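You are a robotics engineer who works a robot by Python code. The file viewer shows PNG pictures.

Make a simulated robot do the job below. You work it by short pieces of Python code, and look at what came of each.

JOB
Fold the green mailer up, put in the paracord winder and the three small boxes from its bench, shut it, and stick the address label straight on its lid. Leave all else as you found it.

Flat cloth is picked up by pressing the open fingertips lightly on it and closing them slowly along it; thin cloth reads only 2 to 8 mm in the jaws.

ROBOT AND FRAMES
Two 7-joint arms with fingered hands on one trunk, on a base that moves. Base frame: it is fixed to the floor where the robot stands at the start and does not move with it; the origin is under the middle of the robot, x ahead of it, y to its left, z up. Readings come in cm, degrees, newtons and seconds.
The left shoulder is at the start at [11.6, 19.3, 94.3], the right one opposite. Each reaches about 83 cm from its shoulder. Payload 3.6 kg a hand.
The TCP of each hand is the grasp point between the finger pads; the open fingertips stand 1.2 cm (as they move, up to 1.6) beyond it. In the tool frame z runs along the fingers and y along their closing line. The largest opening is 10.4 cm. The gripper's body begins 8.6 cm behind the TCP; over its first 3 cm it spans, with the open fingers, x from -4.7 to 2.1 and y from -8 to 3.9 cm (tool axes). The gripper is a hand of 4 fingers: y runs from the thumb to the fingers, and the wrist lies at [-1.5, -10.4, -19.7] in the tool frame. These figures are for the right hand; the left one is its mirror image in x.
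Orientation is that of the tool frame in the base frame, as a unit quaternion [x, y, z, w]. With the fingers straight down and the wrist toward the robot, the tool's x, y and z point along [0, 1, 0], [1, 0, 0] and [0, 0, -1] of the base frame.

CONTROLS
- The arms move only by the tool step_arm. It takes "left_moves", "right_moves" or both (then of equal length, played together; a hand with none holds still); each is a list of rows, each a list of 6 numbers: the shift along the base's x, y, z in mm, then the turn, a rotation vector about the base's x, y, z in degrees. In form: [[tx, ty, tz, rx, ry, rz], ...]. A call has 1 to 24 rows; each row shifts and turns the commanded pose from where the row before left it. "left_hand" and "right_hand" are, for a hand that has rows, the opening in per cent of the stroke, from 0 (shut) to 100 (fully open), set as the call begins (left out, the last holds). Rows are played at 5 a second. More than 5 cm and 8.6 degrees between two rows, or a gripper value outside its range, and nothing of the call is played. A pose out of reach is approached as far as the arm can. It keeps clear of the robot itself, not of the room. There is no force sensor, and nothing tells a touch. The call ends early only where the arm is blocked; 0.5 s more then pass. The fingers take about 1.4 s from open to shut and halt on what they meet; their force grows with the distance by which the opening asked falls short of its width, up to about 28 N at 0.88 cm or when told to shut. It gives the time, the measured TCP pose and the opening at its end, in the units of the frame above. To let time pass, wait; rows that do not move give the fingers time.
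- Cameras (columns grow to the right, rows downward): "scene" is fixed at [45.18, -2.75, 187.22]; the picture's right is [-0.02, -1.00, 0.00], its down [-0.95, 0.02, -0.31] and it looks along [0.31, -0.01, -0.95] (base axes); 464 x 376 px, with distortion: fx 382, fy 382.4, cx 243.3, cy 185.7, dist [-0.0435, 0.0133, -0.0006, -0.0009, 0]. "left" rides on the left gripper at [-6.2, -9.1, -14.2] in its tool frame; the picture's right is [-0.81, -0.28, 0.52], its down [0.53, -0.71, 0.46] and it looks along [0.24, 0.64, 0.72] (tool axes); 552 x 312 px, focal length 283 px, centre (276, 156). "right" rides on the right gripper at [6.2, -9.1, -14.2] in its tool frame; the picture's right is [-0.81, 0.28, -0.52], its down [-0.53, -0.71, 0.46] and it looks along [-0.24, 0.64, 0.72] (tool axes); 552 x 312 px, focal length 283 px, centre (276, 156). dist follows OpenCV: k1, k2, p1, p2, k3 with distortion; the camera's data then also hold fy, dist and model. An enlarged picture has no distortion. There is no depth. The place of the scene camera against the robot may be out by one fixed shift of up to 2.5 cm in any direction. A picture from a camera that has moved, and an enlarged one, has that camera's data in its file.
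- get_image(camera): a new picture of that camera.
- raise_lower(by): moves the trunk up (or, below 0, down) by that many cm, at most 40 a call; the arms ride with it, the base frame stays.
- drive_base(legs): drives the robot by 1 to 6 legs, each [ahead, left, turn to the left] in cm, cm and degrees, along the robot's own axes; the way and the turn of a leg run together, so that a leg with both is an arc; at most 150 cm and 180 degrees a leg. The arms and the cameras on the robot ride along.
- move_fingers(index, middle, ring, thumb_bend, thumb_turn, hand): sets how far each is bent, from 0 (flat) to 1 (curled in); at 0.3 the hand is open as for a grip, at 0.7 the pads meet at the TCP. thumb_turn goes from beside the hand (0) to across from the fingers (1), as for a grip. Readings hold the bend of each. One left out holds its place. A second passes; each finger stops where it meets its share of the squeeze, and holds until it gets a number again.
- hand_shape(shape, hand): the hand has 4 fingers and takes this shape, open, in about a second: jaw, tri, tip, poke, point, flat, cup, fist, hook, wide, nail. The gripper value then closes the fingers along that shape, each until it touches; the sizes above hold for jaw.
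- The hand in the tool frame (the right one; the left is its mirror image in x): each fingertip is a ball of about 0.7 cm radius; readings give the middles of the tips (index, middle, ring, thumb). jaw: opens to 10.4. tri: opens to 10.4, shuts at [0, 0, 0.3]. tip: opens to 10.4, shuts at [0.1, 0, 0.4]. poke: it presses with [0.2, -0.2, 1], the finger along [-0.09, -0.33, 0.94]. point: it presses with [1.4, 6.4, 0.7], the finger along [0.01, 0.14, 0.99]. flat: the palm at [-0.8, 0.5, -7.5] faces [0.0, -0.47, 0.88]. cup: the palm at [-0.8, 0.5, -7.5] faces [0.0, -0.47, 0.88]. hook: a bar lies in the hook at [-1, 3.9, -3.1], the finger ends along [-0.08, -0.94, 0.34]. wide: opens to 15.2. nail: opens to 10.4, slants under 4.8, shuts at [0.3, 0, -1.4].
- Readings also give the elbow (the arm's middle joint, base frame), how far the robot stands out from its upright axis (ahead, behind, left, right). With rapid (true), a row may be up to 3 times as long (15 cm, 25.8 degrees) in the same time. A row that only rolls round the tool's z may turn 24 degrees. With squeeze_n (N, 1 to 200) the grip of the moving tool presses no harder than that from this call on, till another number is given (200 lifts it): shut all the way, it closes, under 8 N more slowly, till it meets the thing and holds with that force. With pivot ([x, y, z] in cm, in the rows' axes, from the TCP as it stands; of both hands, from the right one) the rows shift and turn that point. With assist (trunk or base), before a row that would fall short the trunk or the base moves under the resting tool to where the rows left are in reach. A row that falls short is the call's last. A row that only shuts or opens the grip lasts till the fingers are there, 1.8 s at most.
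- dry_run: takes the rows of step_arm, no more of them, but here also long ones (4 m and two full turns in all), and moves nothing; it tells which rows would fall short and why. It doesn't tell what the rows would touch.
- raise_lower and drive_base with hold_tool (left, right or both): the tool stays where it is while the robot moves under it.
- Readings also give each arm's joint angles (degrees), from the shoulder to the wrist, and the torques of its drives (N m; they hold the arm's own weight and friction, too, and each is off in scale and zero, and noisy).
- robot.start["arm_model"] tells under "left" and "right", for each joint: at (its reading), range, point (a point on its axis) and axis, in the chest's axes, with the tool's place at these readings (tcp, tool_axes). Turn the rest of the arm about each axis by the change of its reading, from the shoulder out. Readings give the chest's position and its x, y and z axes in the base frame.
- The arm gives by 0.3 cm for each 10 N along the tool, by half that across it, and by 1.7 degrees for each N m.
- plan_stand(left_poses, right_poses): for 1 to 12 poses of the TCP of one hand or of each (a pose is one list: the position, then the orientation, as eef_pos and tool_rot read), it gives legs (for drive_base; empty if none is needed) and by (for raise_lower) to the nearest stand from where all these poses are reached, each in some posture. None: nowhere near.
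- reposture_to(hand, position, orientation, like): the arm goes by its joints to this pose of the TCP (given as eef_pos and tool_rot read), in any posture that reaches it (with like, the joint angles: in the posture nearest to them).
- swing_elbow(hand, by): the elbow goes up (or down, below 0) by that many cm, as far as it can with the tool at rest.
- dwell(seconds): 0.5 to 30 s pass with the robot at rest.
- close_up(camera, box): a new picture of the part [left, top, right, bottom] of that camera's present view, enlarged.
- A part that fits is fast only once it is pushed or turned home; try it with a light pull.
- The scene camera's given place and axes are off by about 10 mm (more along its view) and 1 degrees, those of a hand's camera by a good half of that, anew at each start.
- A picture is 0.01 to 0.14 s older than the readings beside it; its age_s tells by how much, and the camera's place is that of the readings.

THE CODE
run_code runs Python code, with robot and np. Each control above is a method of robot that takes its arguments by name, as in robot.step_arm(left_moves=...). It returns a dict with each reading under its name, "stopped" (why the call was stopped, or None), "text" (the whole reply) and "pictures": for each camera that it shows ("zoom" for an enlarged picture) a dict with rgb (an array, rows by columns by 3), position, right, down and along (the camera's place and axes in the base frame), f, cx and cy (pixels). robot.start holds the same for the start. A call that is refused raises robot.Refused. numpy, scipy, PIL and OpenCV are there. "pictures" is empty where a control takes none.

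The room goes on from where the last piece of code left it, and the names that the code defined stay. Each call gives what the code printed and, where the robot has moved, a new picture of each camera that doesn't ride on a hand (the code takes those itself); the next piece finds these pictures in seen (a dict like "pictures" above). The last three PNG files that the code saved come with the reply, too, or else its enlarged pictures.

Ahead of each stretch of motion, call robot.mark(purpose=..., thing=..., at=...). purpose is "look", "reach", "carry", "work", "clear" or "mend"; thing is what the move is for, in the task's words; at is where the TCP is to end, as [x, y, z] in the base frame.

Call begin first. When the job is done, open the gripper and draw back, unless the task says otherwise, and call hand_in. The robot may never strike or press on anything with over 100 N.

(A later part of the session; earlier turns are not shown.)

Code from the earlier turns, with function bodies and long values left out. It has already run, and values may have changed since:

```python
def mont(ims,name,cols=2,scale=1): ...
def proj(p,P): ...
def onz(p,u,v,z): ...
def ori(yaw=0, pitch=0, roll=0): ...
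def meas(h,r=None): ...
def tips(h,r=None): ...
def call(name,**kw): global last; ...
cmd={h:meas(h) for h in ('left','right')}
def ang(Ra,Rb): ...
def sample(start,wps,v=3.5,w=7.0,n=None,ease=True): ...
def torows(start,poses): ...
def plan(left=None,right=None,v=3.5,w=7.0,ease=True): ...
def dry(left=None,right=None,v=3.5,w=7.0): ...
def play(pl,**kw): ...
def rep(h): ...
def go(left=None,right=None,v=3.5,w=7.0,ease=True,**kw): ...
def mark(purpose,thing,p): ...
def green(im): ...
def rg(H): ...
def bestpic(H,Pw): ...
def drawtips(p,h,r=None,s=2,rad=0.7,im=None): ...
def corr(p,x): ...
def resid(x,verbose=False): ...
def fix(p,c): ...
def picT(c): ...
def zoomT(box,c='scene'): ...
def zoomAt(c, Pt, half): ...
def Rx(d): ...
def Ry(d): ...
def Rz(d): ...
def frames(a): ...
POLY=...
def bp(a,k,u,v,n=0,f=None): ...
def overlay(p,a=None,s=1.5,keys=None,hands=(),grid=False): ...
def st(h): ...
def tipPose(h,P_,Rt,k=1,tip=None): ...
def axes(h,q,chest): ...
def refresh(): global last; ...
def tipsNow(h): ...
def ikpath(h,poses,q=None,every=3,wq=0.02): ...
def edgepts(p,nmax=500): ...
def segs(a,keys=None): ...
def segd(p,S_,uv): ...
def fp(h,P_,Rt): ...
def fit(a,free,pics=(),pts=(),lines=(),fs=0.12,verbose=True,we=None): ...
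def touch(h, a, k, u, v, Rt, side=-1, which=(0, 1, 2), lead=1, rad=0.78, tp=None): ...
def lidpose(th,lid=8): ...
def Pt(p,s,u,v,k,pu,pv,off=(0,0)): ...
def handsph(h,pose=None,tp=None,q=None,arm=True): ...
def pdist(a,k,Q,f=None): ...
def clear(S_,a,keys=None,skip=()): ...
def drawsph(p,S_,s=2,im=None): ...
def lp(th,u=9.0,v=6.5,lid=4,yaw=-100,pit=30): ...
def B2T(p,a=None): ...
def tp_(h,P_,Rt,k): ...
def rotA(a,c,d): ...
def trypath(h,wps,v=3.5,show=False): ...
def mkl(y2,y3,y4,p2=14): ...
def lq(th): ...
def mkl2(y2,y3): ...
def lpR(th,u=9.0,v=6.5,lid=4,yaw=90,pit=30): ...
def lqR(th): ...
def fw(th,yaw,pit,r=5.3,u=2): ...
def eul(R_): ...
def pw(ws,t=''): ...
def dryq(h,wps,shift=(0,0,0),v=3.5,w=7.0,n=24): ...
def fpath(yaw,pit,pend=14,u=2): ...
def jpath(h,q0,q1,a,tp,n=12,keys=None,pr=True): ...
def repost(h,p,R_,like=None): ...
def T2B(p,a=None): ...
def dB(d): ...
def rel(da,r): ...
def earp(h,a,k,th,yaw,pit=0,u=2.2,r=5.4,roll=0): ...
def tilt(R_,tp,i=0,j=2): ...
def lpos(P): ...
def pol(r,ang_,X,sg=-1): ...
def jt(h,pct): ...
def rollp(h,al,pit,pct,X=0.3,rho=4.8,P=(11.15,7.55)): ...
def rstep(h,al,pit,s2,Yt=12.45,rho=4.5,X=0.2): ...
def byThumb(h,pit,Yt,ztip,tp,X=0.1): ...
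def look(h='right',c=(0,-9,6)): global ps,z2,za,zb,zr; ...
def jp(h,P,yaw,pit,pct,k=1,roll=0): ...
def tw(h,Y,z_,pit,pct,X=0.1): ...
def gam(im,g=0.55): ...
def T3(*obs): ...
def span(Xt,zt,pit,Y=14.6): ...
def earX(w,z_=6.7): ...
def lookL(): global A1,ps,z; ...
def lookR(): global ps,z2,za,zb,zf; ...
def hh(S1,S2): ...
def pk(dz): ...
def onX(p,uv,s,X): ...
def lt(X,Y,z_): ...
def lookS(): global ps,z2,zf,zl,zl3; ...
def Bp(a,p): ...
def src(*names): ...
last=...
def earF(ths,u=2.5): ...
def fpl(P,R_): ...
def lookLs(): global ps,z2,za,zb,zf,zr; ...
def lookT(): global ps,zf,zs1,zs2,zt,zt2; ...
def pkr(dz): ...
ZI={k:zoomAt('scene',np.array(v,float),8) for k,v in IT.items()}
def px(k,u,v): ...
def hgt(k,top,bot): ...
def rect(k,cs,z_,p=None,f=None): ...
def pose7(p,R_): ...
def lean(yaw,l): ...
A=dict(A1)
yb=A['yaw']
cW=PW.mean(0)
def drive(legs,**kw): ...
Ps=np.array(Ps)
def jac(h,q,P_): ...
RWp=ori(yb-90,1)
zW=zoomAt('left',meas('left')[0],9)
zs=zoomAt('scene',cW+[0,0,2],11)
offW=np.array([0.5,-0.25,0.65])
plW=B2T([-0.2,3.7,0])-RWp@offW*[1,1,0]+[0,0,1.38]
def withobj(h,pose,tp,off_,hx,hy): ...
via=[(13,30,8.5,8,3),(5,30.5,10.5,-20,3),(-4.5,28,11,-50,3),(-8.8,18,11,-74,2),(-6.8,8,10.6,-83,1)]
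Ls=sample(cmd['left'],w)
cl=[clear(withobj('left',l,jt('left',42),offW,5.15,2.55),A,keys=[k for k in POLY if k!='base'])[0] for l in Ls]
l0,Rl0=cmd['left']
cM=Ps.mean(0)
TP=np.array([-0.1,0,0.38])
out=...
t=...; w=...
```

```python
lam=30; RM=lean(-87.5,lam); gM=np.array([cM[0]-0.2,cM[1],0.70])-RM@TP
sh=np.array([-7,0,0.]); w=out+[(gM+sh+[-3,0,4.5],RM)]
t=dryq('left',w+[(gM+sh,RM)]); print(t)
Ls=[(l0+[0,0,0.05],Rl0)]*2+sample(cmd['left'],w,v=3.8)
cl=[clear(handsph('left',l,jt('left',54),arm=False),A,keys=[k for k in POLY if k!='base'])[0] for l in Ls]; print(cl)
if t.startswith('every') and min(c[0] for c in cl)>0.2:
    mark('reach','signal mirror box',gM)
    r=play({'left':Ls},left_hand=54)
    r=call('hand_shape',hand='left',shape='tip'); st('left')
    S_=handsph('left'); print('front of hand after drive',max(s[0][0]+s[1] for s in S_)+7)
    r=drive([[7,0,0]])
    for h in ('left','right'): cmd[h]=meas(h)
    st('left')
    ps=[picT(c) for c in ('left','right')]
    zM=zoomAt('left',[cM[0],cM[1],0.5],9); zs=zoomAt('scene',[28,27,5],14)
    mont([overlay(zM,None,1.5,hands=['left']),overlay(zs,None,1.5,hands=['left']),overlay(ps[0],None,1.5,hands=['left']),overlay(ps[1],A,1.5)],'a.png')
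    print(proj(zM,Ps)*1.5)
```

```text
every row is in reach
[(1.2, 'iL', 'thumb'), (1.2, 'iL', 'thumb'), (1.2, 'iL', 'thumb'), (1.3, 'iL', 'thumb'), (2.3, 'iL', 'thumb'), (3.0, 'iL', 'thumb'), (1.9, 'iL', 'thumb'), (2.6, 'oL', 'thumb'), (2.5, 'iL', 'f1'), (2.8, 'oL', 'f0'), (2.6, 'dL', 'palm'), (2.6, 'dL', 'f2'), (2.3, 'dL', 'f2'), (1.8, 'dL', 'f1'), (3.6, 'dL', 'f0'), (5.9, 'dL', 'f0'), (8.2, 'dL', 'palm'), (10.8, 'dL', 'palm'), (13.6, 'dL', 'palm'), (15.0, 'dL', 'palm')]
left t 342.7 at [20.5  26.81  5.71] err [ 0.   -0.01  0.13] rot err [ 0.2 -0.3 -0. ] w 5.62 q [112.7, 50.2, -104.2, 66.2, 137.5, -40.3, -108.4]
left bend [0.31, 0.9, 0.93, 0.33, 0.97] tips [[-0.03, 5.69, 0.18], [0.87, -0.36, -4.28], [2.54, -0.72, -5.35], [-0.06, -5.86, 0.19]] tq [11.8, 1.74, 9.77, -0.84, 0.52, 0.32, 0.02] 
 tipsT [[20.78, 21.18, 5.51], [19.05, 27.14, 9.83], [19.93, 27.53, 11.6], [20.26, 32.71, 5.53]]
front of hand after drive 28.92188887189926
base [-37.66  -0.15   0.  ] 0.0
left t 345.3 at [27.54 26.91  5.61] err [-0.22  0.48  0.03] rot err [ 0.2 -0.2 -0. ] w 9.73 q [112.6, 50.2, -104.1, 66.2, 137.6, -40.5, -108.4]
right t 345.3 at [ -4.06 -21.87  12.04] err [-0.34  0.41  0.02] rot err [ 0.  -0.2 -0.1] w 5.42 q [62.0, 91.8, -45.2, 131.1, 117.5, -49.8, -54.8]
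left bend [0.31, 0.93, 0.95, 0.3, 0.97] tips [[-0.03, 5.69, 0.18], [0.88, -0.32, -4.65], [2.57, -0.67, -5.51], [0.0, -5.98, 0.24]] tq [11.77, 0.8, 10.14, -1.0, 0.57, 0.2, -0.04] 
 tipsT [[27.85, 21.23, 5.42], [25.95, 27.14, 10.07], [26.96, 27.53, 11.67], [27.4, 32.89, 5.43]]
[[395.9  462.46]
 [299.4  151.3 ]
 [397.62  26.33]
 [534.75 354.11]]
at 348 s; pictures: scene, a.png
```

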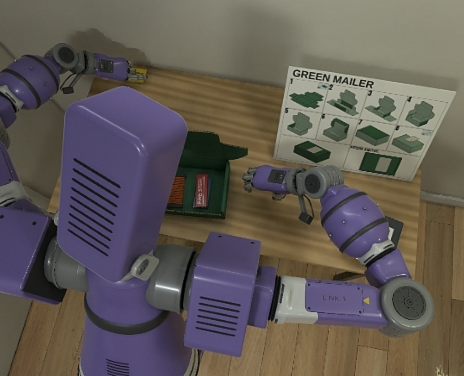

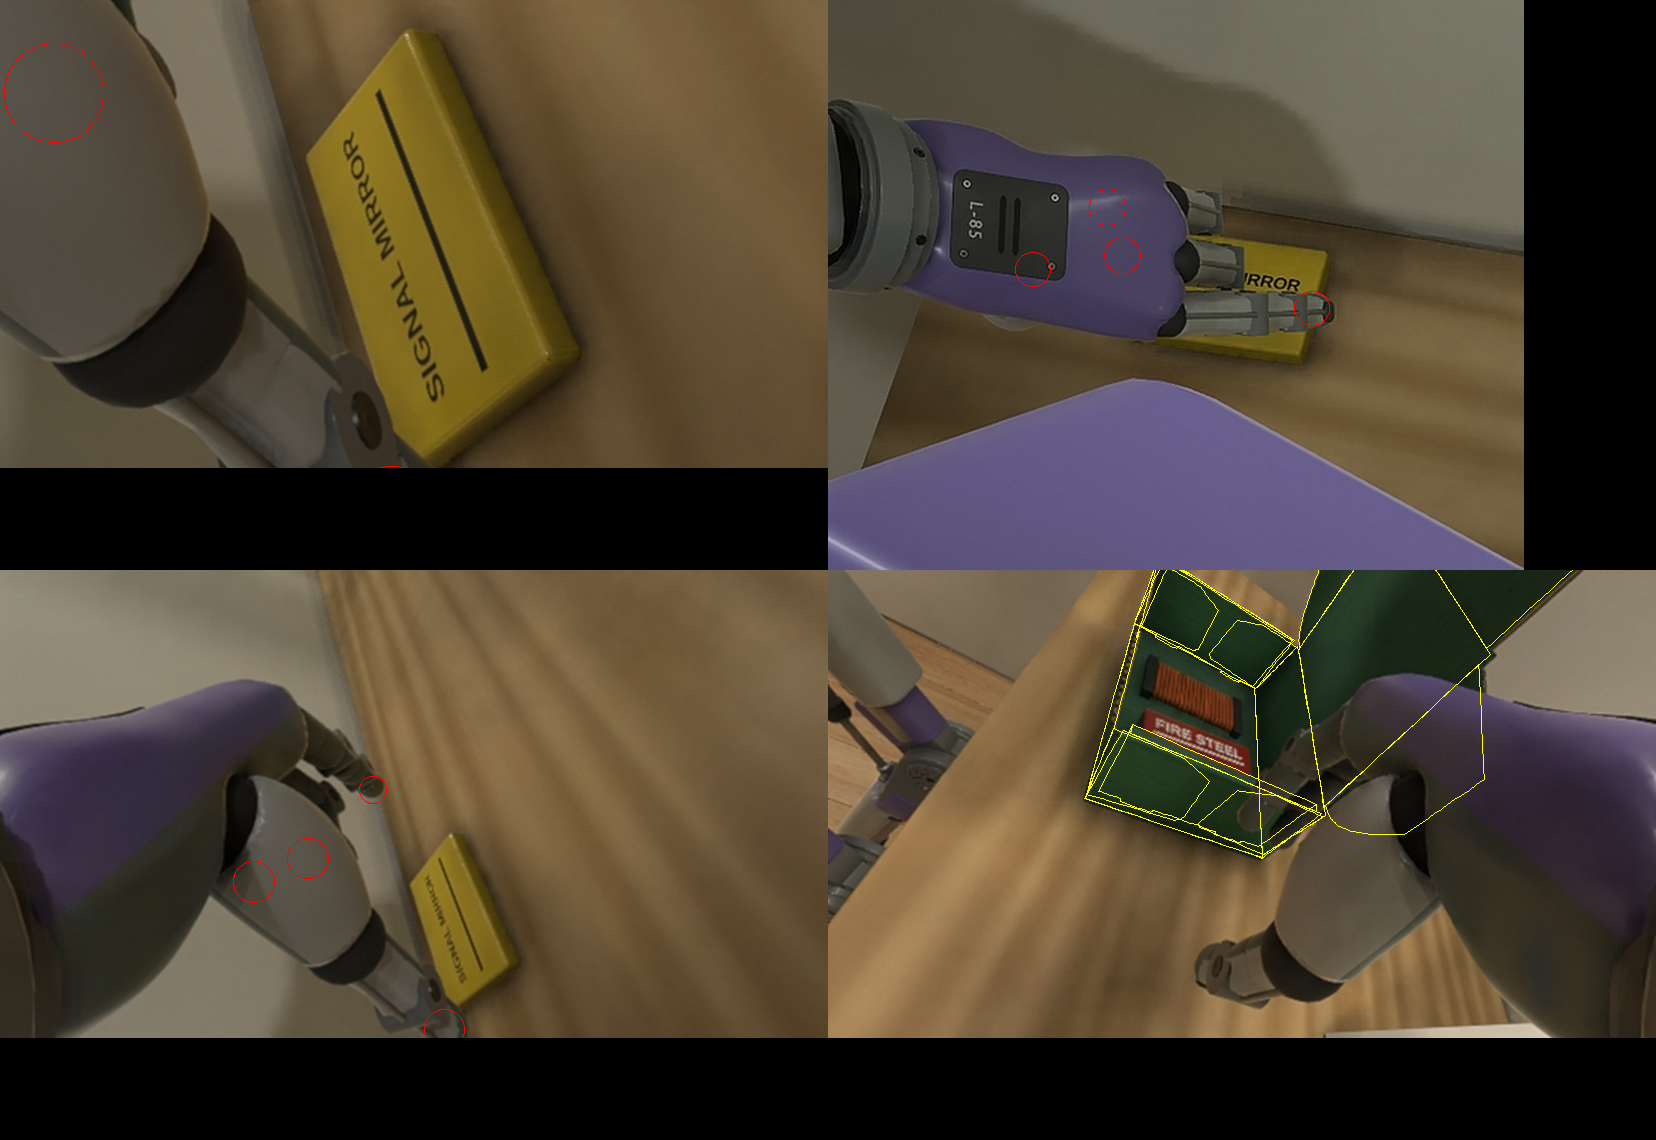

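```python
for sc_,rc in (((574,896),(307,157)),((517,1110),(410,30)),((150,1056),(549,358))):
    P,e=T3((ZI['mirror'],px('mirror',*sc_),1),(zM,rc,1.5)); print(P.round(2),e)
print(onz(zM,581/1.5,355/1.5,-0.13).round(2),onz(zM,437/1.5,34/1.5,-0.13).round(2))
gM=np.array([30.65,26.9,0.66])-RM@TP
lw=[(gM+[-0.3,0,1.8],RM,2.0),(gM,RM,0.6)]
t=dryq('left',lw); print(t,'front',max(s[0][0]+s[1] for s in handsph('left',(gM,RM),arm=False)))
if t.startswith('every'):
    r=go(left=lw,left_hand=92); st('left')
    ps=[picT(c) for c in ('left','right')]
    zM=zoomAt('left',[cM[0],cM[1],0.5],9); zs=zoomAt('scene',[30,27,2],10)
    mont([overlay(zM,None,1.5,hands=['left']),overlay(zs,None,1.5,hands=['left'])],'a.png')
```

```text
[33.38 23.32  0.84] [0.03, 0.03]
[28.32 23.13  0.77] [0.0, 0.0]
[27.94 30.76  0.94] [0.04, 0.04]
[28.17 30.66 -0.13] [28.46 23.04 -0.13]
every row is in reach front 32.035827648437575
left t 352.5 at [30.52 26.69  1.16] err [-0.03 -0.21  0.12] rot err [-0.   0.1 -0.1] w 9.39 q [103.9, 39.7, -97.2, 46.0, 141.3, -46.2, -118.6]
left bend [0.34, 0.93, 0.95, 0.35, 0.98] tips [[0.1, 5.14, 0.43], [0.88, -0.32, -4.65], [2.57, -0.67, -5.51], [-0.03, -5.58, 0.36]] tq [13.12, 3.39, 7.84, -0.38, 0.61, 0.2, 0.0] 
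 tipsT [[31.03, 21.56, 0.84], [28.95, 26.94, 5.63], [29.97, 27.34, 7.22], [30.44, 32.27, 0.83]]
at 353 s; pictures: scene, a.png
```

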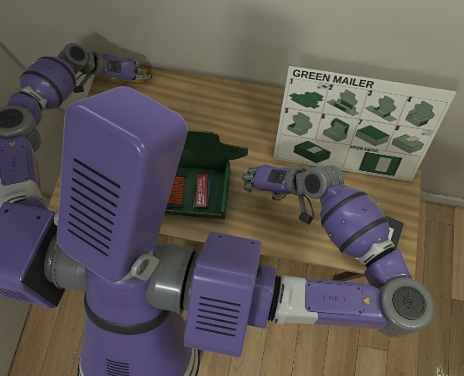

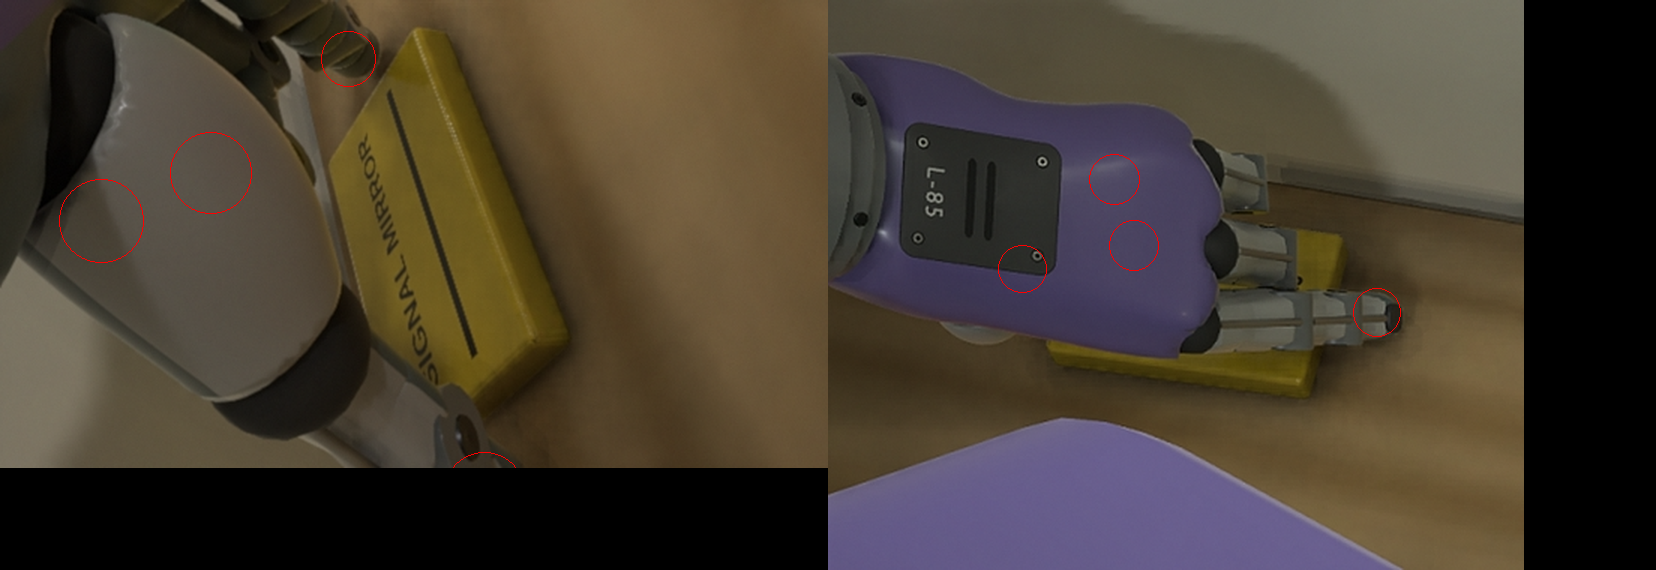

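```python
l0,Rl0=cmd['left']
r=play({'left':[(l0+[0,0.15,-0.2],Rl0)]}); print(tips('left')[[0,3]].round(2))
l0,Rl0=cmd['left']
mark('carry','signal mirror box into the green mailer',B2T([0.5,3.4,2.4]))
r=play({'left':[(l0,Rl0)]*5},left_hand=0,squeeze_n=9); st('left')
if last['left_width']>6.5:
    r=go(left=[(l0+[-0.2,0,1.0],Rl0,0.6),(l0+[-2.0,0,4.0],Rl0,1.8)]); st('left')
ps=[picT(c) for c in ('left','right')]
zM=zoomAt('left',meas('left')[0],9); zs=zoomAt('scene',[30,27,2],10)
mont([overlay(zM,None,1.5,hands=['left']),overlay(zs,None,1.5,hands=['left'])],'a.png')
```

```text
left t 353.2 at [30.47 26.86  0.86] err [-0.08 -0.18  0.02] rot err [ 0.  -0.  -0.2] w 9.39 q [103.4, 39.3, -96.8, 44.9, 141.5, -46.6, -119.3]
[[30.97 21.74  0.54]
 [30.4  32.44  0.53]]
left t 354.9 at [30.52 27.01  0.95] err [-0.03 -0.04  0.11] rot err [ 0.  -0.  -0.2] w 8.07 q [103.5, 39.4, -96.9, 45.1, 141.4, -46.5, -119.2]
left bend [0.38, 0.97, 0.99, 0.42, 1.0] tips [[-0.04, 4.65, 0.46], [0.89, -0.28, -5.28], [2.57, -0.63, -6.24], [0.04, -4.22, 0.29]] tq [12.16, 2.02, 7.34, -0.17, 0.57, 0.11, 0.05] 
 tipsT [[30.9, 22.37, 0.53], [28.64, 27.21, 5.97], [29.6, 27.6, 7.64], [30.53, 31.23, 0.72]]
left t 356.3 at [28.61 26.91  5.02] err [ 0.07 -0.13  0.18] rot err [ 0.  -0.  -0.2] w 7.96 q [109.1, 47.6, -99.1, 60.5, 136.1, -43.4, -109.7]
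left bend [0.38, 1.0, 1.0, 0.42, 1.0] tips [[0.0, 4.6, 0.5], [0.81, -0.2, -5.76], [2.48, -0.49, -6.53], [-0.08, -4.23, 0.24]] tq [12.37, 1.79, 9.96, -0.98, 0.61, 0.26, -0.02] 
 tipsT [[29.05, 22.32, 4.59], [26.43, 27.02, 10.41], [27.47, 27.36, 11.91], [28.5, 31.14, 4.77]]
at 356 s; pictures: scene, a.png
```

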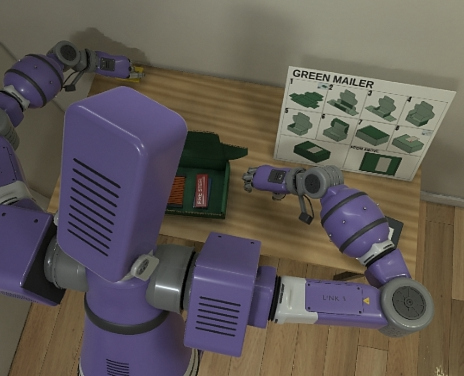

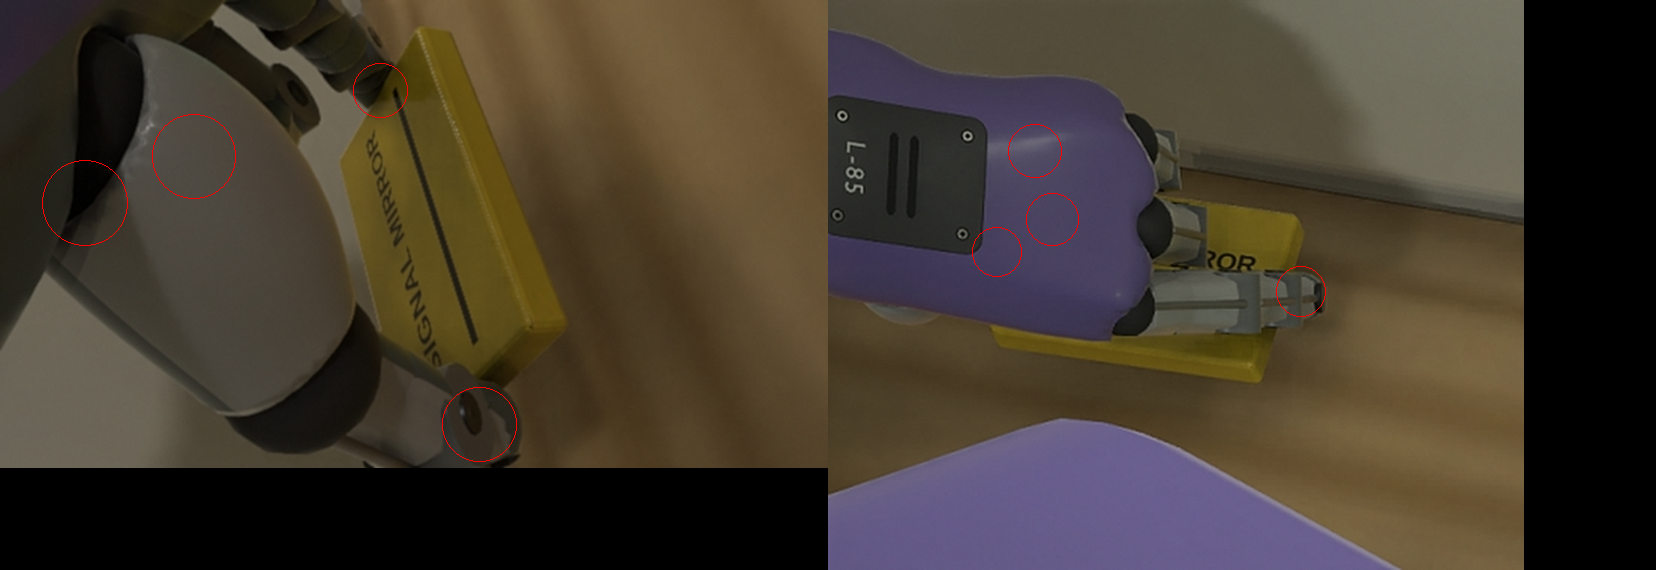

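```python
r=drive([[-14.3,0,0]])
for h in ('left','right'): cmd[h]=meas(h)
st('left')
ps=[picT(c) for c in ('left','right')]
z=zoomAt('scene',[-3,2,5],24)
A1=fit(dict(A),['x','y','yaw','F','B','lid','dL','dR','tuck'],[z,ps[1]])
mont([overlay(z,A1,1.5),overlay(ps[1],A1,1.5),overlay(ps[0],A1,1.5,hands=['left'])],'a.png')
TPm=np.array(last['left_fingertips'],float); offM=(TPm[0]+TPm[3])/2
RMp=lean(yb-90,30); plM=B2T([0.9,3.3,0])-RMp@offM+[0,0,0.62+0.13+1.2]; print(T2B(plM))
def withM(pose):
    S_=handsph('left',pose,TPm,arm=False); p,R_=pose; c=p+R_@offM; Rf=R_@RMp.T@Rz(yb)
    for x in np.linspace(-2,2,5):
        for y in np.linspace(-3.3,3.3,7): S_.append((c+Rf@np.array([x,y,-0.3]),0.6,'obj'))
    return S_
w=[(np.array([5,27.5,9.5]),lean(-86,28)),(np.array([-4.5,25.5,11]),lean(-84,24)),(np.array([-5.8,15,11]),lean(-84,26)),(plM+[-1.0,0.3,7.8],RMp,3),(plM+[0,0,1.8],RMp,2.4),(plM,RMp,0.6)]
t=dryq('left',w); print(t); Q=trypath('left',w)
print([clear(withM(l),A1,keys=[k for k in POLY if k!='base'])[0] for l in sample(cmd['left'],w)])
```

```text
base [-52.23   0.04   0.  ] 0.1999999999999993
left t 358.0 at [14.19 27.07  5.02] err [ 0.33 -0.39  0.18] rot err [-0.  -0.  -0.3] w 7.96 q [109.0, 47.5, -99.1, 60.3, 136.2, -43.5, -109.9]
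right t 358.0 at [-18.44 -21.84  11.97] err [ 0.14 -0.27 -0.07] rot err [0.1 0.1 0.1] w 5.42 q [62.0, 91.8, -45.2, 131.1, 117.5, -49.8, -54.8]
left bend [0.38, 1.0, 1.0, 0.42, 1.0] tips [[0.0, 4.6, 0.5], [0.81, -0.2, -5.76], [2.48, -0.49, -6.53], [-0.08, -4.23, 0.24]] tq [12.35, 2.6, 9.5, -0.36, 0.55, 0.42, 0.02] 
 tipsT [[14.63, 22.49, 4.59], [12.0, 27.18, 10.41], [13.05, 27.52, 11.91], [14.06, 31.3, 4.77]]
{'x': -4.09, 'y': -0.03, 'yaw': 5.7, 'F': 142.7, 'B': 85.1, 'lid': 10.99, 'dL': 8.69, 'dR': -0.78, 'tuck': -0.8} median res 0.068 n 460
[0.75 3.48 2.29]
every row is in reach
left n 20 maxerr 0.0 at 8 maxstep [ 3.  6.  2. 11. 10.  3. 12.] min [ 100.   45. -107.   67.   36.  -44. -106.] max [123.  79. -98. 128. 134. -35.   1.] end [100.  45. -99. 119.  36. -39.   0.]
[(9.0, 'dL', 'palm'), (7.4, 'dL', 'palm'), (6.0, 'dL', 'f0'), (4.5, 'dL', 'f0'), (4.1, 'dL', 'f0'), (4.9, 'dL', 'f0'), (4.7, 'dL', 'f2'), (3.5, 'dL', 'f2'), (2.6, 'oL', 'f0'), (2.0, 'iL', 'obj'), (1.9, 'iL', 'obj'), (1.7, 'iL', 'obj'), (1.9, 'iL', 'thumb'), (2.5, 'iL', 'thumb'), (1.5, 'F', 'obj'), (-0.2, 'F', 'obj'), (0.6, 'F', 'thumb'), (0.4, 'F', 'f0'), (-0.1, 'F', 'f0'), (-0.2, 'F', 'f0')]
at 358 s; pictures: scene, a.png
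```

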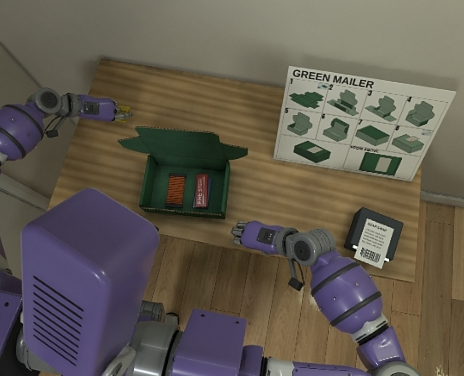

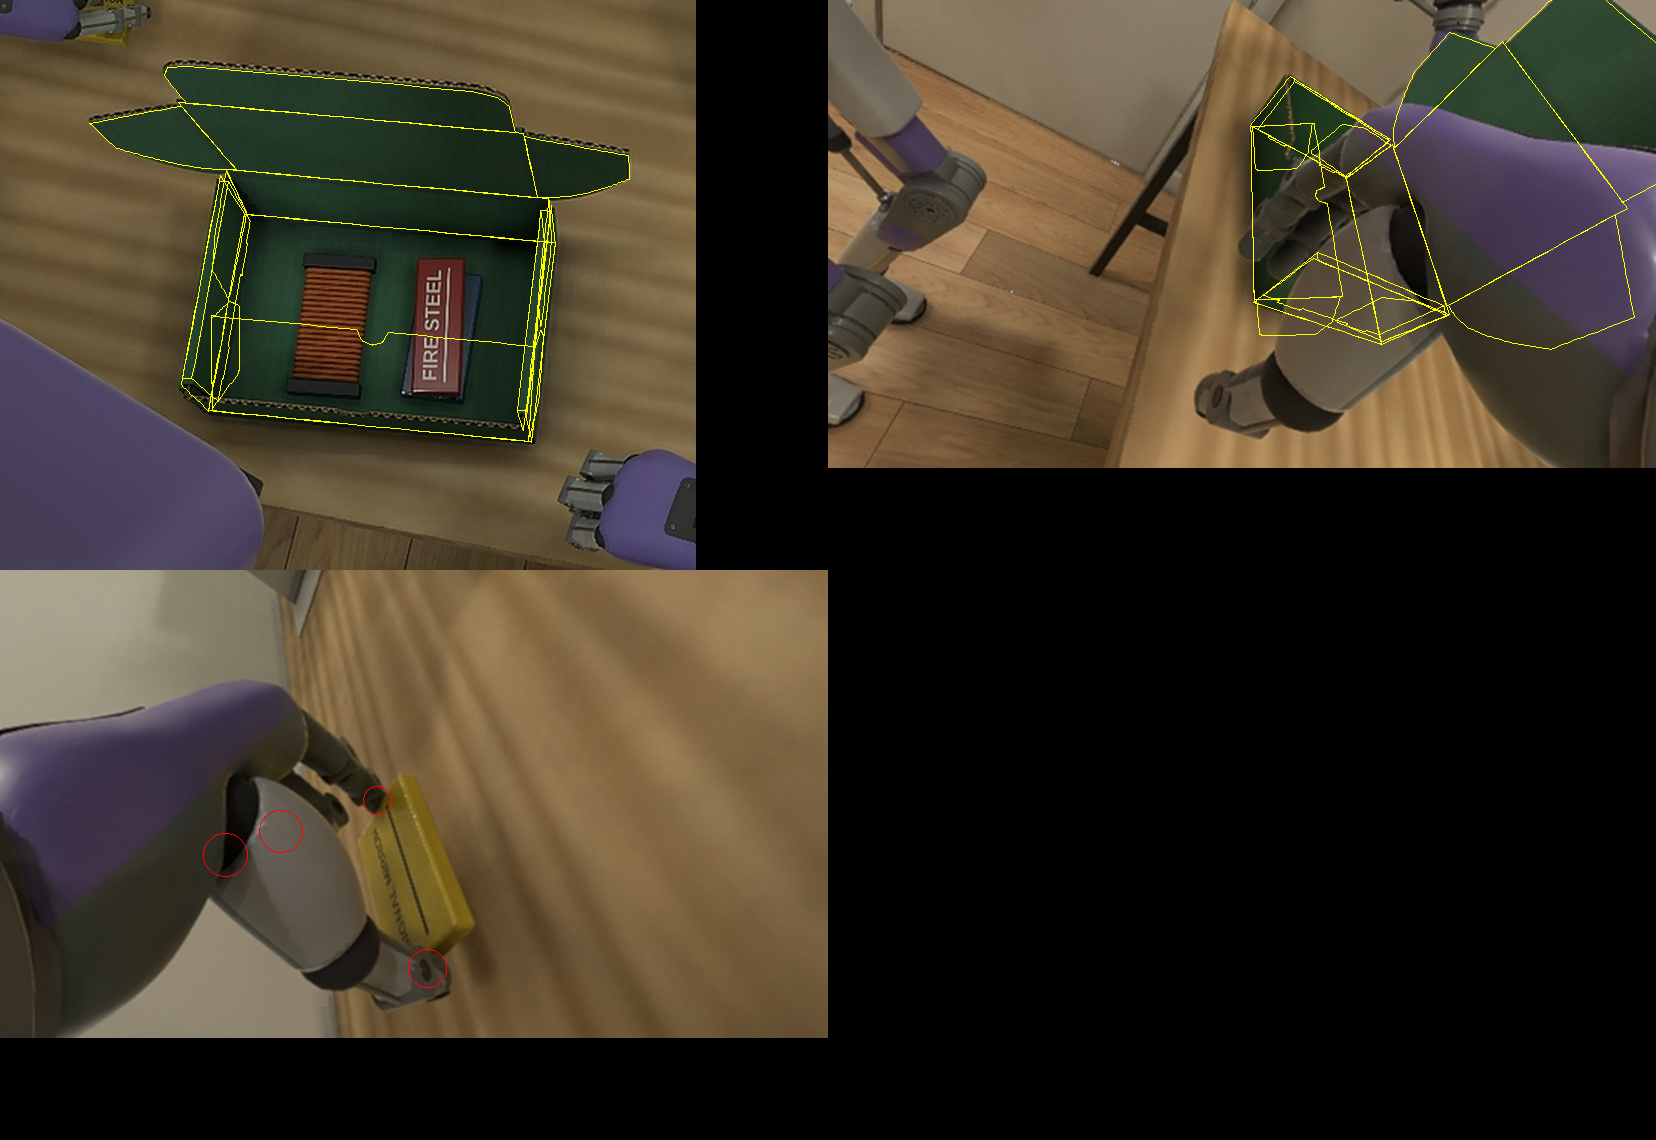

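```python
A.update(x=-4.12,y=-0.05,yaw=5.9,F=87,B=85.1,lid=11,dL=7.5,dR=0,tuck=-0.5); yb=A['yaw']
RMp=lean(yb-90,30); plM=B2T([0.9,3.8,0])-RMp@offM+[0,0,1.9]
w=[(np.array([5,27.5,9.5]),lean(-86,28)),(np.array([-4.5,25.5,11]),lean(-84,24)),(np.array([-5.8,15,11]),lean(-84,26)),(plM+[-1.0,0.3,7.8],RMp,3),(plM+[0,0,1.8],RMp,2.4),(plM,RMp,0.6)]
t=dryq('left',w); print(t)
cl=[clear(withM(l),A,keys=[k for k in POLY if k!='base'])[0] for l in sample(cmd['left'],w)]; print(cl[-8:])
if t.startswith('every') and min(c[0] for c in cl)>0.0:
    mark('carry','signal mirror box into the green mailer',plM)
    r=go(left=w,v=3.2); st('left')
    ps=[picT(c) for c in ('left','right')]
    z=zoomAt('scene',[-3,2,5],20)
    mont([overlay(z,A,1.5,keys=['F','lid']),overlay(ps[1],None,1.5),gam(overlay(ps[0],None,1.5,hands=['left']),.7)],'a.png')
```

```text
every row is in reach
[(1.6, 'iL', 'obj'), (2.3, 'iL', 'thumb'), (1.5, 'iL', 'thumb'), (1.1, 'iL', 'thumb'), (0.6, 'iL', 'thumb'), (0.5, 'iL', 'thumb'), (0.5, 'iL', 'thumb'), (0.5, 'iL', 'thumb')]
left t 362.5 at [-3.75  3.96  2.33] err [ 0.04 -0.03  0.09] rot err [-0.3  0.   0.1] w 7.95 q [106.1, 45.3, -106.3, 118.6, 33.9, -34.7, 6.0]
left bend [0.38, 1.0, 1.0, 0.42, 1.0] tips [[0.0, 4.6, 0.5], [0.81, -0.2, -5.76], [2.48, -0.49, -6.53], [0.13, -4.25, 0.3]] tq [8.62, 1.77, 8.75, 2.1, -0.19, 0.43, -0.04] 
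 tipsT [[-3.02, -0.59, 1.92], [-5.93, 3.96, 7.72], [-4.91, 4.37, 9.22], [-3.93, 8.22, 2.11]]
at 362 s; pictures: scene, a.png
```

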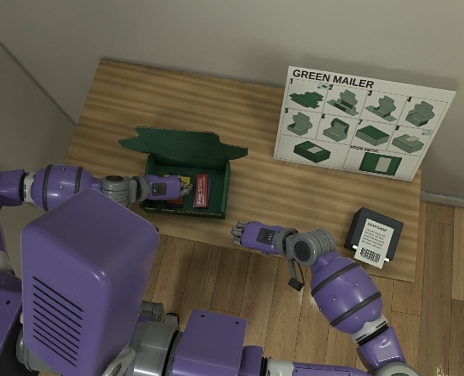

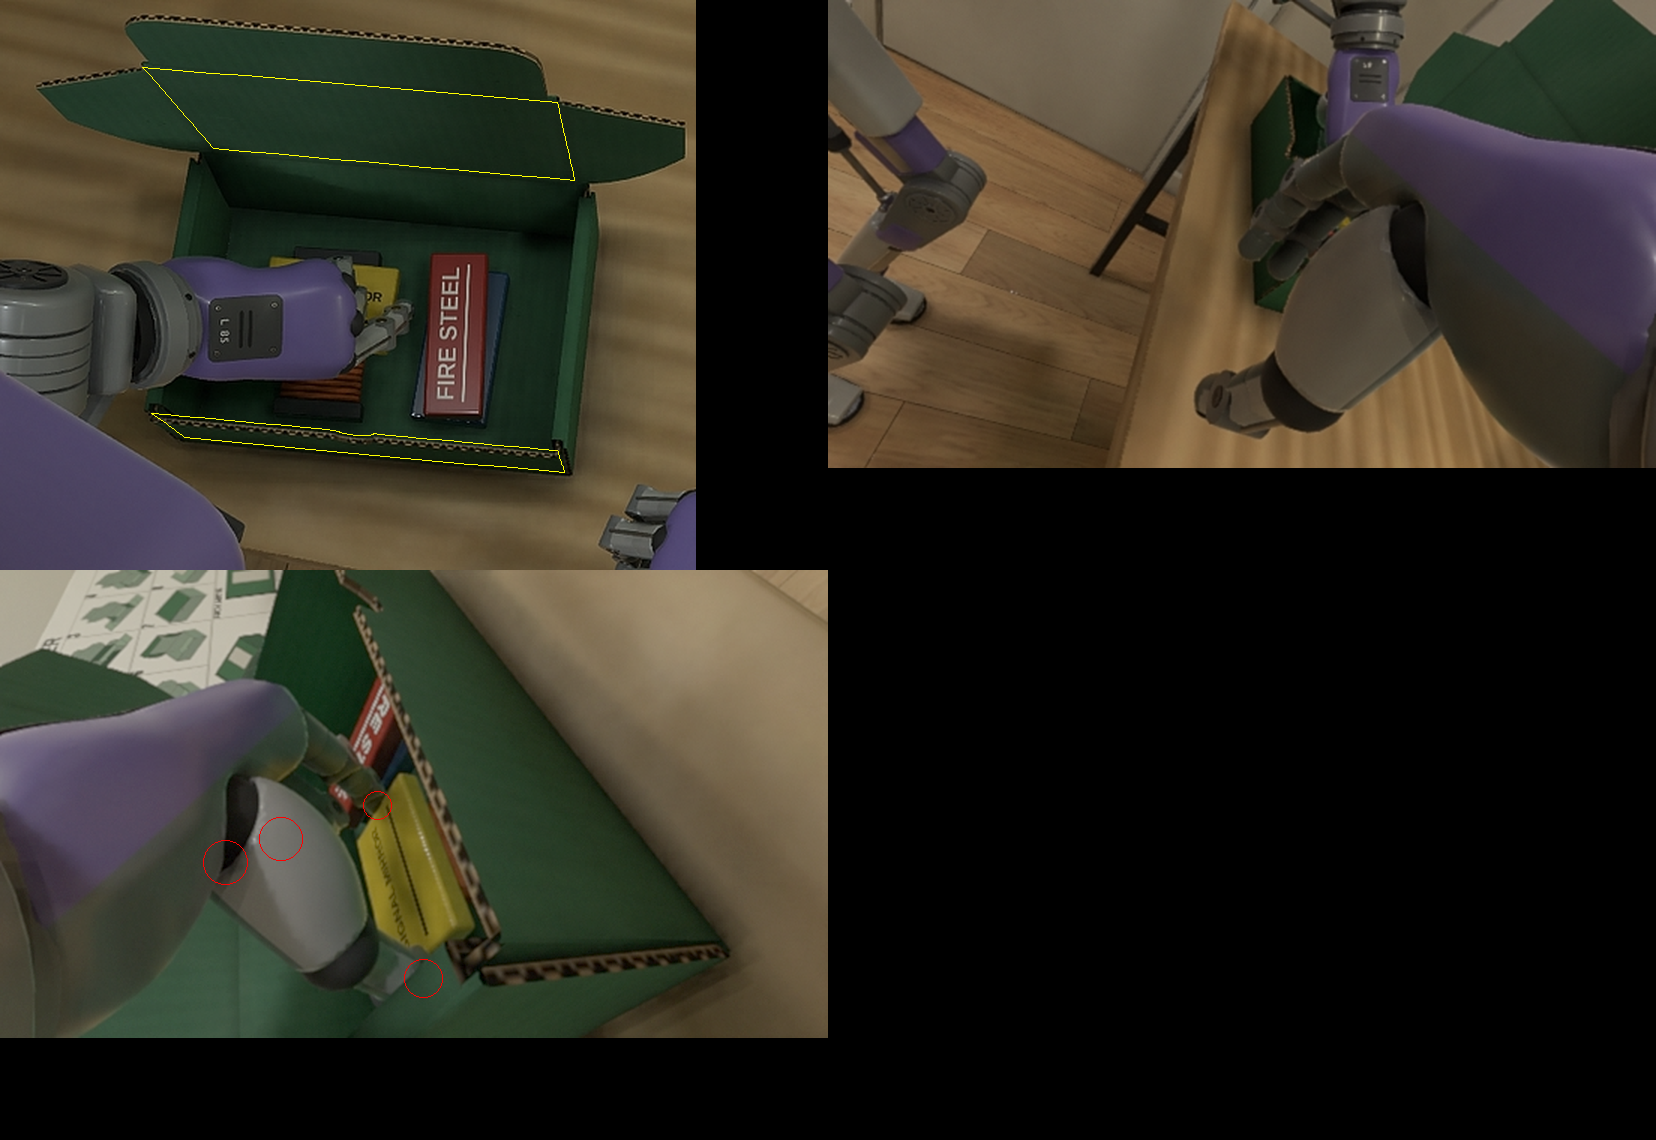

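```python
J0=jt('right',0); TP86=np.array([[0,5.2,0.42],[0.88,-0.3,-4.8],[2.55,-0.65,-5.6],[0,-5.25,0.3]])
def lpose(lam,zt,X=1.2,Y=3.95):
    R_=lean(yb-90,lam); return B2T([X,Y,zt])-R_@np.array([0,0,0.36]),R_
def flp(h,a,d,yaw,pit,u=9.5,v=4.6,tp=None,which=(0,1,2)):
    k='dR' if h=='right' else 'dL'; sg=1 if h=='right' else -1
    R_=ori(a['yaw']+sg*yaw,pit); b=dict(a,**{k:d}); o,U,V,N=frames(b)[k]; T_=np.array(tp)[list(which)]@R_.T
    dd=T_@N; wgt=np.exp((dd-dd.max())/0.35); wgt/=wgt.sum(); c=wgt@T_
    p=o+V*v+U*u-c; p=p-N*(0.92+((p+T_)@N-o@N).max())
    return p,R_
ds=(-12,5,25,45,65,85,100,112)
fR=[flp('right',A,d,np.interp(d,[0,60,112],[86,80,72]),52,tp=J0,v=np.interp(d,[0,40],[5.0,4.5]))+(1.5,) for d in ds]
for d,w in zip(ds,fR): print(d,T2B(w[0]+J0@w[1].T).round(1).tolist(),clear(handsph('right',w[:2],J0,arm=False),dict(A,dR=max(d,0)))[:3])
tr=[(B2T([-3,-23,15.5]),ori(yb+80,28)),(T2B(fR[0][0])*[1,0,1]+[0,-21,0],fR[0][1])]; tr[1]=(B2T(tr[1][0]),tr[1][1])
print([clear(handsph('right',w,J0,arm=False),A)[0] for w in sample(cmd['right'],tr+fR[:1])])
print(dryq('right',tr+fR)); Q=trypath('right',tr+fR)
lw=[lpose(22,1.6)+(1.0,),lpose(12,1.25)+(1.0,),lpose(10,0.5)+(0.4,),lpose(3,0.5)]
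print(dryq('left',lw)); Q=trypath('left',lw)
for w in lw: print(clear(handsph('left',w[:2],TP86,arm=False),A,keys=['lid','dL','tuck','iL','sL'])[:3])
```

```text
-12 [[9.0, -15.2, 16.9], [10.7, -15.3, 16.9], [12.3, -15.7, 17.2], [9.5, -16.3, 15.8]] [(1.2, 'dR', 'f0'), (4.4, 'lid', 'f0'), (6.2, 'tuck', 'f0')]
5 [[7.6, -15.5, 16.7], [9.3, -15.6, 16.7], [10.9, -16.0, 17.0], [8.1, -16.6, 15.6]] [(0.2, 'dR', 'f0'), (4.3, 'lid', 'f0'), (6.1, 'tuck', 'f1')]
25 [[5.9, -15.1, 16.5], [7.6, -15.3, 16.5], [9.2, -15.8, 16.8], [6.4, -16.2, 15.4]] [(0.2, 'dR', 'f0'), (4.1, 'lid', 'f0'), (5.4, 'tuck', 'f1')]
45 [[4.5, -14.3, 16.4], [6.2, -14.6, 16.4], [7.8, -15.1, 16.7], [5.0, -15.5, 15.3]] [(0.2, 'dR', 'f0'), (3.5, 'lid', 'f1'), (4.6, 'tuck', 'f1')]
65 [[3.3, -13.3, 16.3], [5.0, -13.6, 16.3], [6.6, -14.1, 16.6], [3.7, -14.4, 15.2]] [(0.2, 'dR', 'f0'), (3.0, 'lid', 'f2'), (3.9, 'tuck', 'f1')]
85 [[2.4, -11.8, 16.2], [4.0, -12.2, 16.2], [5.6, -12.9, 16.5], [2.7, -13.0, 15.1]] [(0.2, 'dR', 'f0'), (2.1, 'lid', 'f2'), (3.3, 'tuck', 'f1')]
100 [[1.6, -10.5, 16.1], [3.2, -10.9, 16.1], [4.8, -11.6, 16.4], [1.9, -11.6, 15.0]] [(0.2, 'dR', 'f0'), (1.9, 'lid', 'f2'), (2.7, 'tuck', 'f2')]
112 [[1.0, -9.2, 16.1], [2.6, -9.7, 16.1], [4.1, -10.4, 16.4], [1.2, -10.3, 15.0]] [(0.2, 'dR', 'f1'), (2.1, 'lid', 'f2'), (2.4, 'tuck', 'f2')]
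[(10.5, 'oR', 'f2'), (10.3, 'oR', 'f1'), (10.7, 'oR', 'f0'), (9.5, 'dR', 'f2'), (7.6, 'dR', 'f2'), (5.5, 'dR', 'f2'), (4.0, 'dR', 'f1'), (3.1, 'dR', 'f0'), (3.0, 'dR', 'f0'), (1.9, 'dR', 'f0'), (1.3, 'dR', 'f0'), (1.2, 'dR', 'f0'), (1.2, 'dR', 'f0')]
every row is in reach
right n 20 maxerr 0.2 at 8 maxstep [ 8. 11.  2. 24.  6. 10.  7.] min [  55.   28.  -45.   20.  121. -105.  -98.] max [ 95.  90. -27. 127. 138. -52. -59.] end [ 55.  46. -27.  96. 134. -56. -78.]
every row is in reach
left n 7 maxerr 0.1 at 2 maxstep [ 4.  2.  3.  5. 18.  4. 12.] min [ 109.   39. -111.   98.   41.  -36.  -36.] max [ 114.   45. -105.  117.   98.  -29.    3.] end [ 110.   39. -105.   98.   98.  -36.  -36.]
[(0.3, 'iL', 'thumb'), (0.4, 'sL', 'thumb'), (5.0, 'lid', 'f2')]
[(0.3, 'iL', 'thumb'), (0.4, 'sL', 'thumb'), (3.7, 'lid', 'palm')]
[(0.3, 'iL', 'thumb'), (0.8, 'sL', 'thumb'), (3.1, 'dL', 'wrist')]
[(0.3, 'iL', 'thumb'), (0.7, 'dL', 'wrist'), (0.8, 'sL', 'thumb')]
at 362 s; pictures: scene
```

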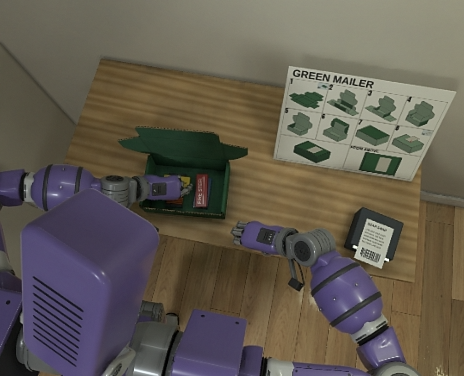

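```python
def flapR(ds): return [flp('right',A,d,np.interp(d,[0,60,112],[80,78,72]),np.interp(d,[0,50],[46,52]),tp=J0,v=np.interp(d,[0,40],[5.1,4.5]))+(1.5,) for d in ds]
f0=flapR((-8,))[0]
tr=[(B2T([-3,-23,15.5]),ori(yb+80,26)),(B2T(T2B(f0[0])*[1,0,1]+[-0.2,-20.5,0]),f0[1]),f0[:2]+(2.0,)]
print([clear(handsph('right',w,J0,arm=False),A)[0][0] for w in sample(cmd['right'],tr)])
t=dryq('right',tr+flapR((25,65,112))); print(t); Q=trypath('right',tr+flapR((25,65,112)))
l0,Rl0=cmd['left']
lw=[lpose(22,1.7)+(0.5,),lpose(12,1.3)+(0.5,),lpose(10,0.55)+(0.3,),lpose(5,0.5)+(0.1,)]
Ls=[(l0+[0,0,-0.12],Rl0)]*2+sample(cmd['left'],lw,w=4.5); Rs_=sample(cmd['right'],tr); n=max(len(Ls),len(Rs_)); print(len(Ls),len(Rs_))
Ls+=[Ls[-1]]*(n-len(Ls)); Rs_+=[Rs_[-1]]*(n-len(Rs_))
if t.startswith('every'):
    mark('reach','green mailer: right dust flap (left hand steadies the box)',f0[0])
    r=play({'left':Ls,'right':Rs_},left_hand=86,right_hand=0); st('left'); st('right')
    ps=[picT(c) for c in ('left','right')]
    z=zoomAt('scene',[-1,0,10],26)
    A1=fit(dict(A),['x','y','yaw','lid','dL','dR'],[z,ps[1]])
    mont([overlay(z,A1,1.5,hands=['left','right']),overlay(z,None,1.5),gam(overlay(ps[0],None,1.5,hands=['left']),.7),overlay(ps[1],A1,1.5)],'a.png')
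```

```text
[10.5, 10.4, 10.8, 9.1, 7.0, 4.8, 3.2, 2.3, 1.4, 0.8, 0.8]
every row is in reach
right n 18 maxerr 0.1 at 7 maxstep [ 5.  8.  2. 15.  5.  7.  6.] min [ 56.  38. -45.  50. 121. -88. -87.] max [ 85.  89. -28. 127. 139. -52. -59.] end [ 56.  47. -28.  96. 135. -55. -78.]
11 11
left t 365.1 at [-3.18  4.03  1.16] err [0.19 0.03 0.3 ] rot err [-0.  -0.3 -0.1] w 8.93 q [118.4, 36.9, -117.1, 99.4, 102.6, -27.7, -35.4]
right t 365.1 at [  6.61 -15.37  16.59] err [-0.03 -0.03  0.02] rot err [-0.2 -0.   0.1] w 0.01 q [83.7, 38.0, -40.8, 56.0, 135.6, -81.6, -85.1]
left bend [0.35, 0.93, 0.96, 0.36, 0.98] tips [[0.02, 5.17, 0.47], [0.93, -0.38, -4.72], [2.42, -0.73, -5.58], [0.04, -5.27, 0.32]] tq [8.96, -0.05, 7.26, 0.68, 0.12, 0.15, -0.06] 
 tipsT [[-2.59, -1.11, 0.7], [-2.73, 4.46, 5.95], [-1.37, 4.95, 6.94], [-3.64, 9.28, 0.84]]
right bend [0.7, 0.71, 0.71, 0.7, 1.0] tips [[0.58, 0.44, 0.41], [-1.12, 0.27, 0.34], [-2.75, 0.4, 0.05], [0.03, -0.48, 0.23]] tq [11.93, 5.28, 7.29, 4.22, 1.2, 0.15, 0.04] 
 tipsT [[6.08, -14.73, 16.62], [7.76, -15.02, 16.55], [9.38, -15.25, 16.84], [6.57, -15.54, 16.09]]
{'x': -4.16, 'y': -0.0, 'yaw': 6.0, 'lid': 10.77, 'dL': 10.1, 'dR': 0.15} median res 0.064 n 600
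at 365 s; pictures: scene, a.png
```

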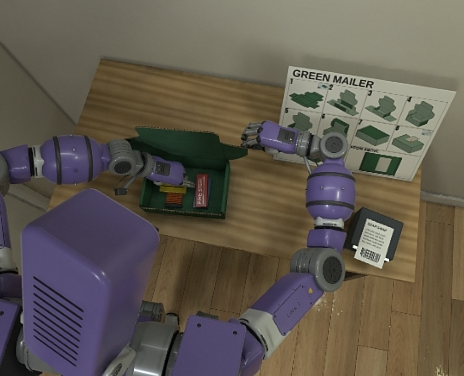

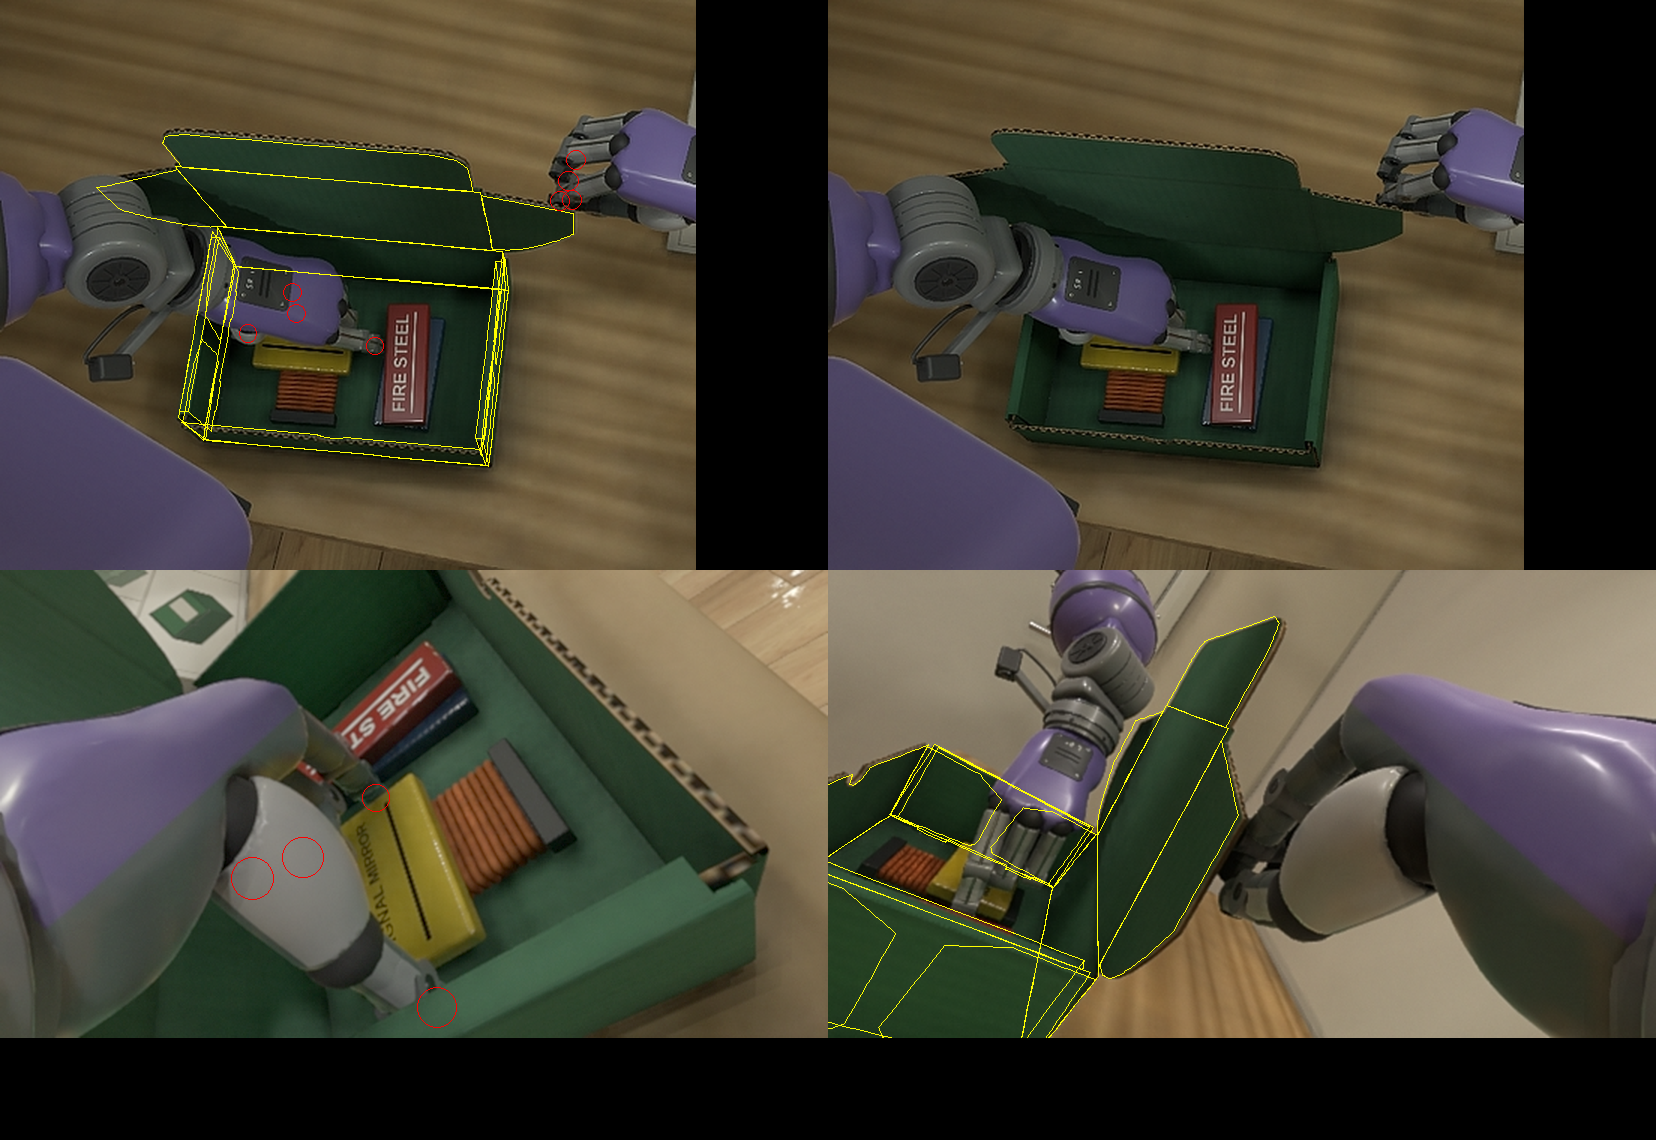

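```python
A.update(x=-4.15,y=-0.02,yaw=6.0,lid=10.8,dL=9); J0=np.array(last['right_fingertips'],float)
wR=flapR((4,18,34,50))
Ls=sample(cmd['left'],[lpose(1.5,0.3)],n=3); Rs_=[cmd['right']]*1+sample(cmd['right'],wR); Ls+=[Ls[-1]]*(len(Rs_)-len(Ls))
mark('work','green mailer: crease right dust flap',flapR((112,))[0][0])
r=play({'left':Ls,'right':Rs_}); st('left')
def lookD(a,free=('x','y','yaw','lid','dL','dR')):
    global ps,z,A1
    ps=[picT(c) for c in ('left','right')]
    z=zoomAt('scene',[-1,0,10],24)
    A1=fit(a,list(free),[z,ps[0],ps[1]])
    mont([overlay(z,A1,1.5,hands=['left','right']),overlay(z,None,1.5),overlay(ps[0],A1,1.5),overlay(ps[1],A1,1.5)],'a.png')
lookD(dict(A,dR=48,dL=3))
```

```text
left t 366.8 at [-3.12  3.95  1.2 ] err [ 0.26 -0.08  0.54] rot err [-0.4 -0.3 -0.1] w 9.09 q [116.1, 36.7, -113.7, 96.4, 108.8, -31.8, -40.7]
right t 366.8 at [  2.11 -14.3   16.26] err [ 0.03 -0.05 -0.02] rot err [-0.2 -0.  -0.2] w 0.01 q [70.0, 44.0, -34.4, 74.0, 140.9, -72.6, -84.4]
left bend [0.38, 1.0, 1.0, 0.37, 0.99] tips [[0.07, 4.46, 0.64], [0.96, -0.19, -5.68], [2.51, -0.54, -6.49], [0.1, -5.04, 0.32]] tq [8.31, 0.72, 4.7, -1.6, -0.28, -0.27, -0.1] 
 tipsT [[-2.58, -0.48, 0.6], [-2.36, 4.26, 6.9], [-0.88, 4.77, 7.76], [-3.52, 8.97, 0.84]]
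{'x': -4.43, 'y': 0.15, 'yaw': 5.14, 'lid': 8.68, 'dL': 49.36, 'dR': 45.69} median res 0.097 n 900
at 367 s; pictures: scene, a.png
```

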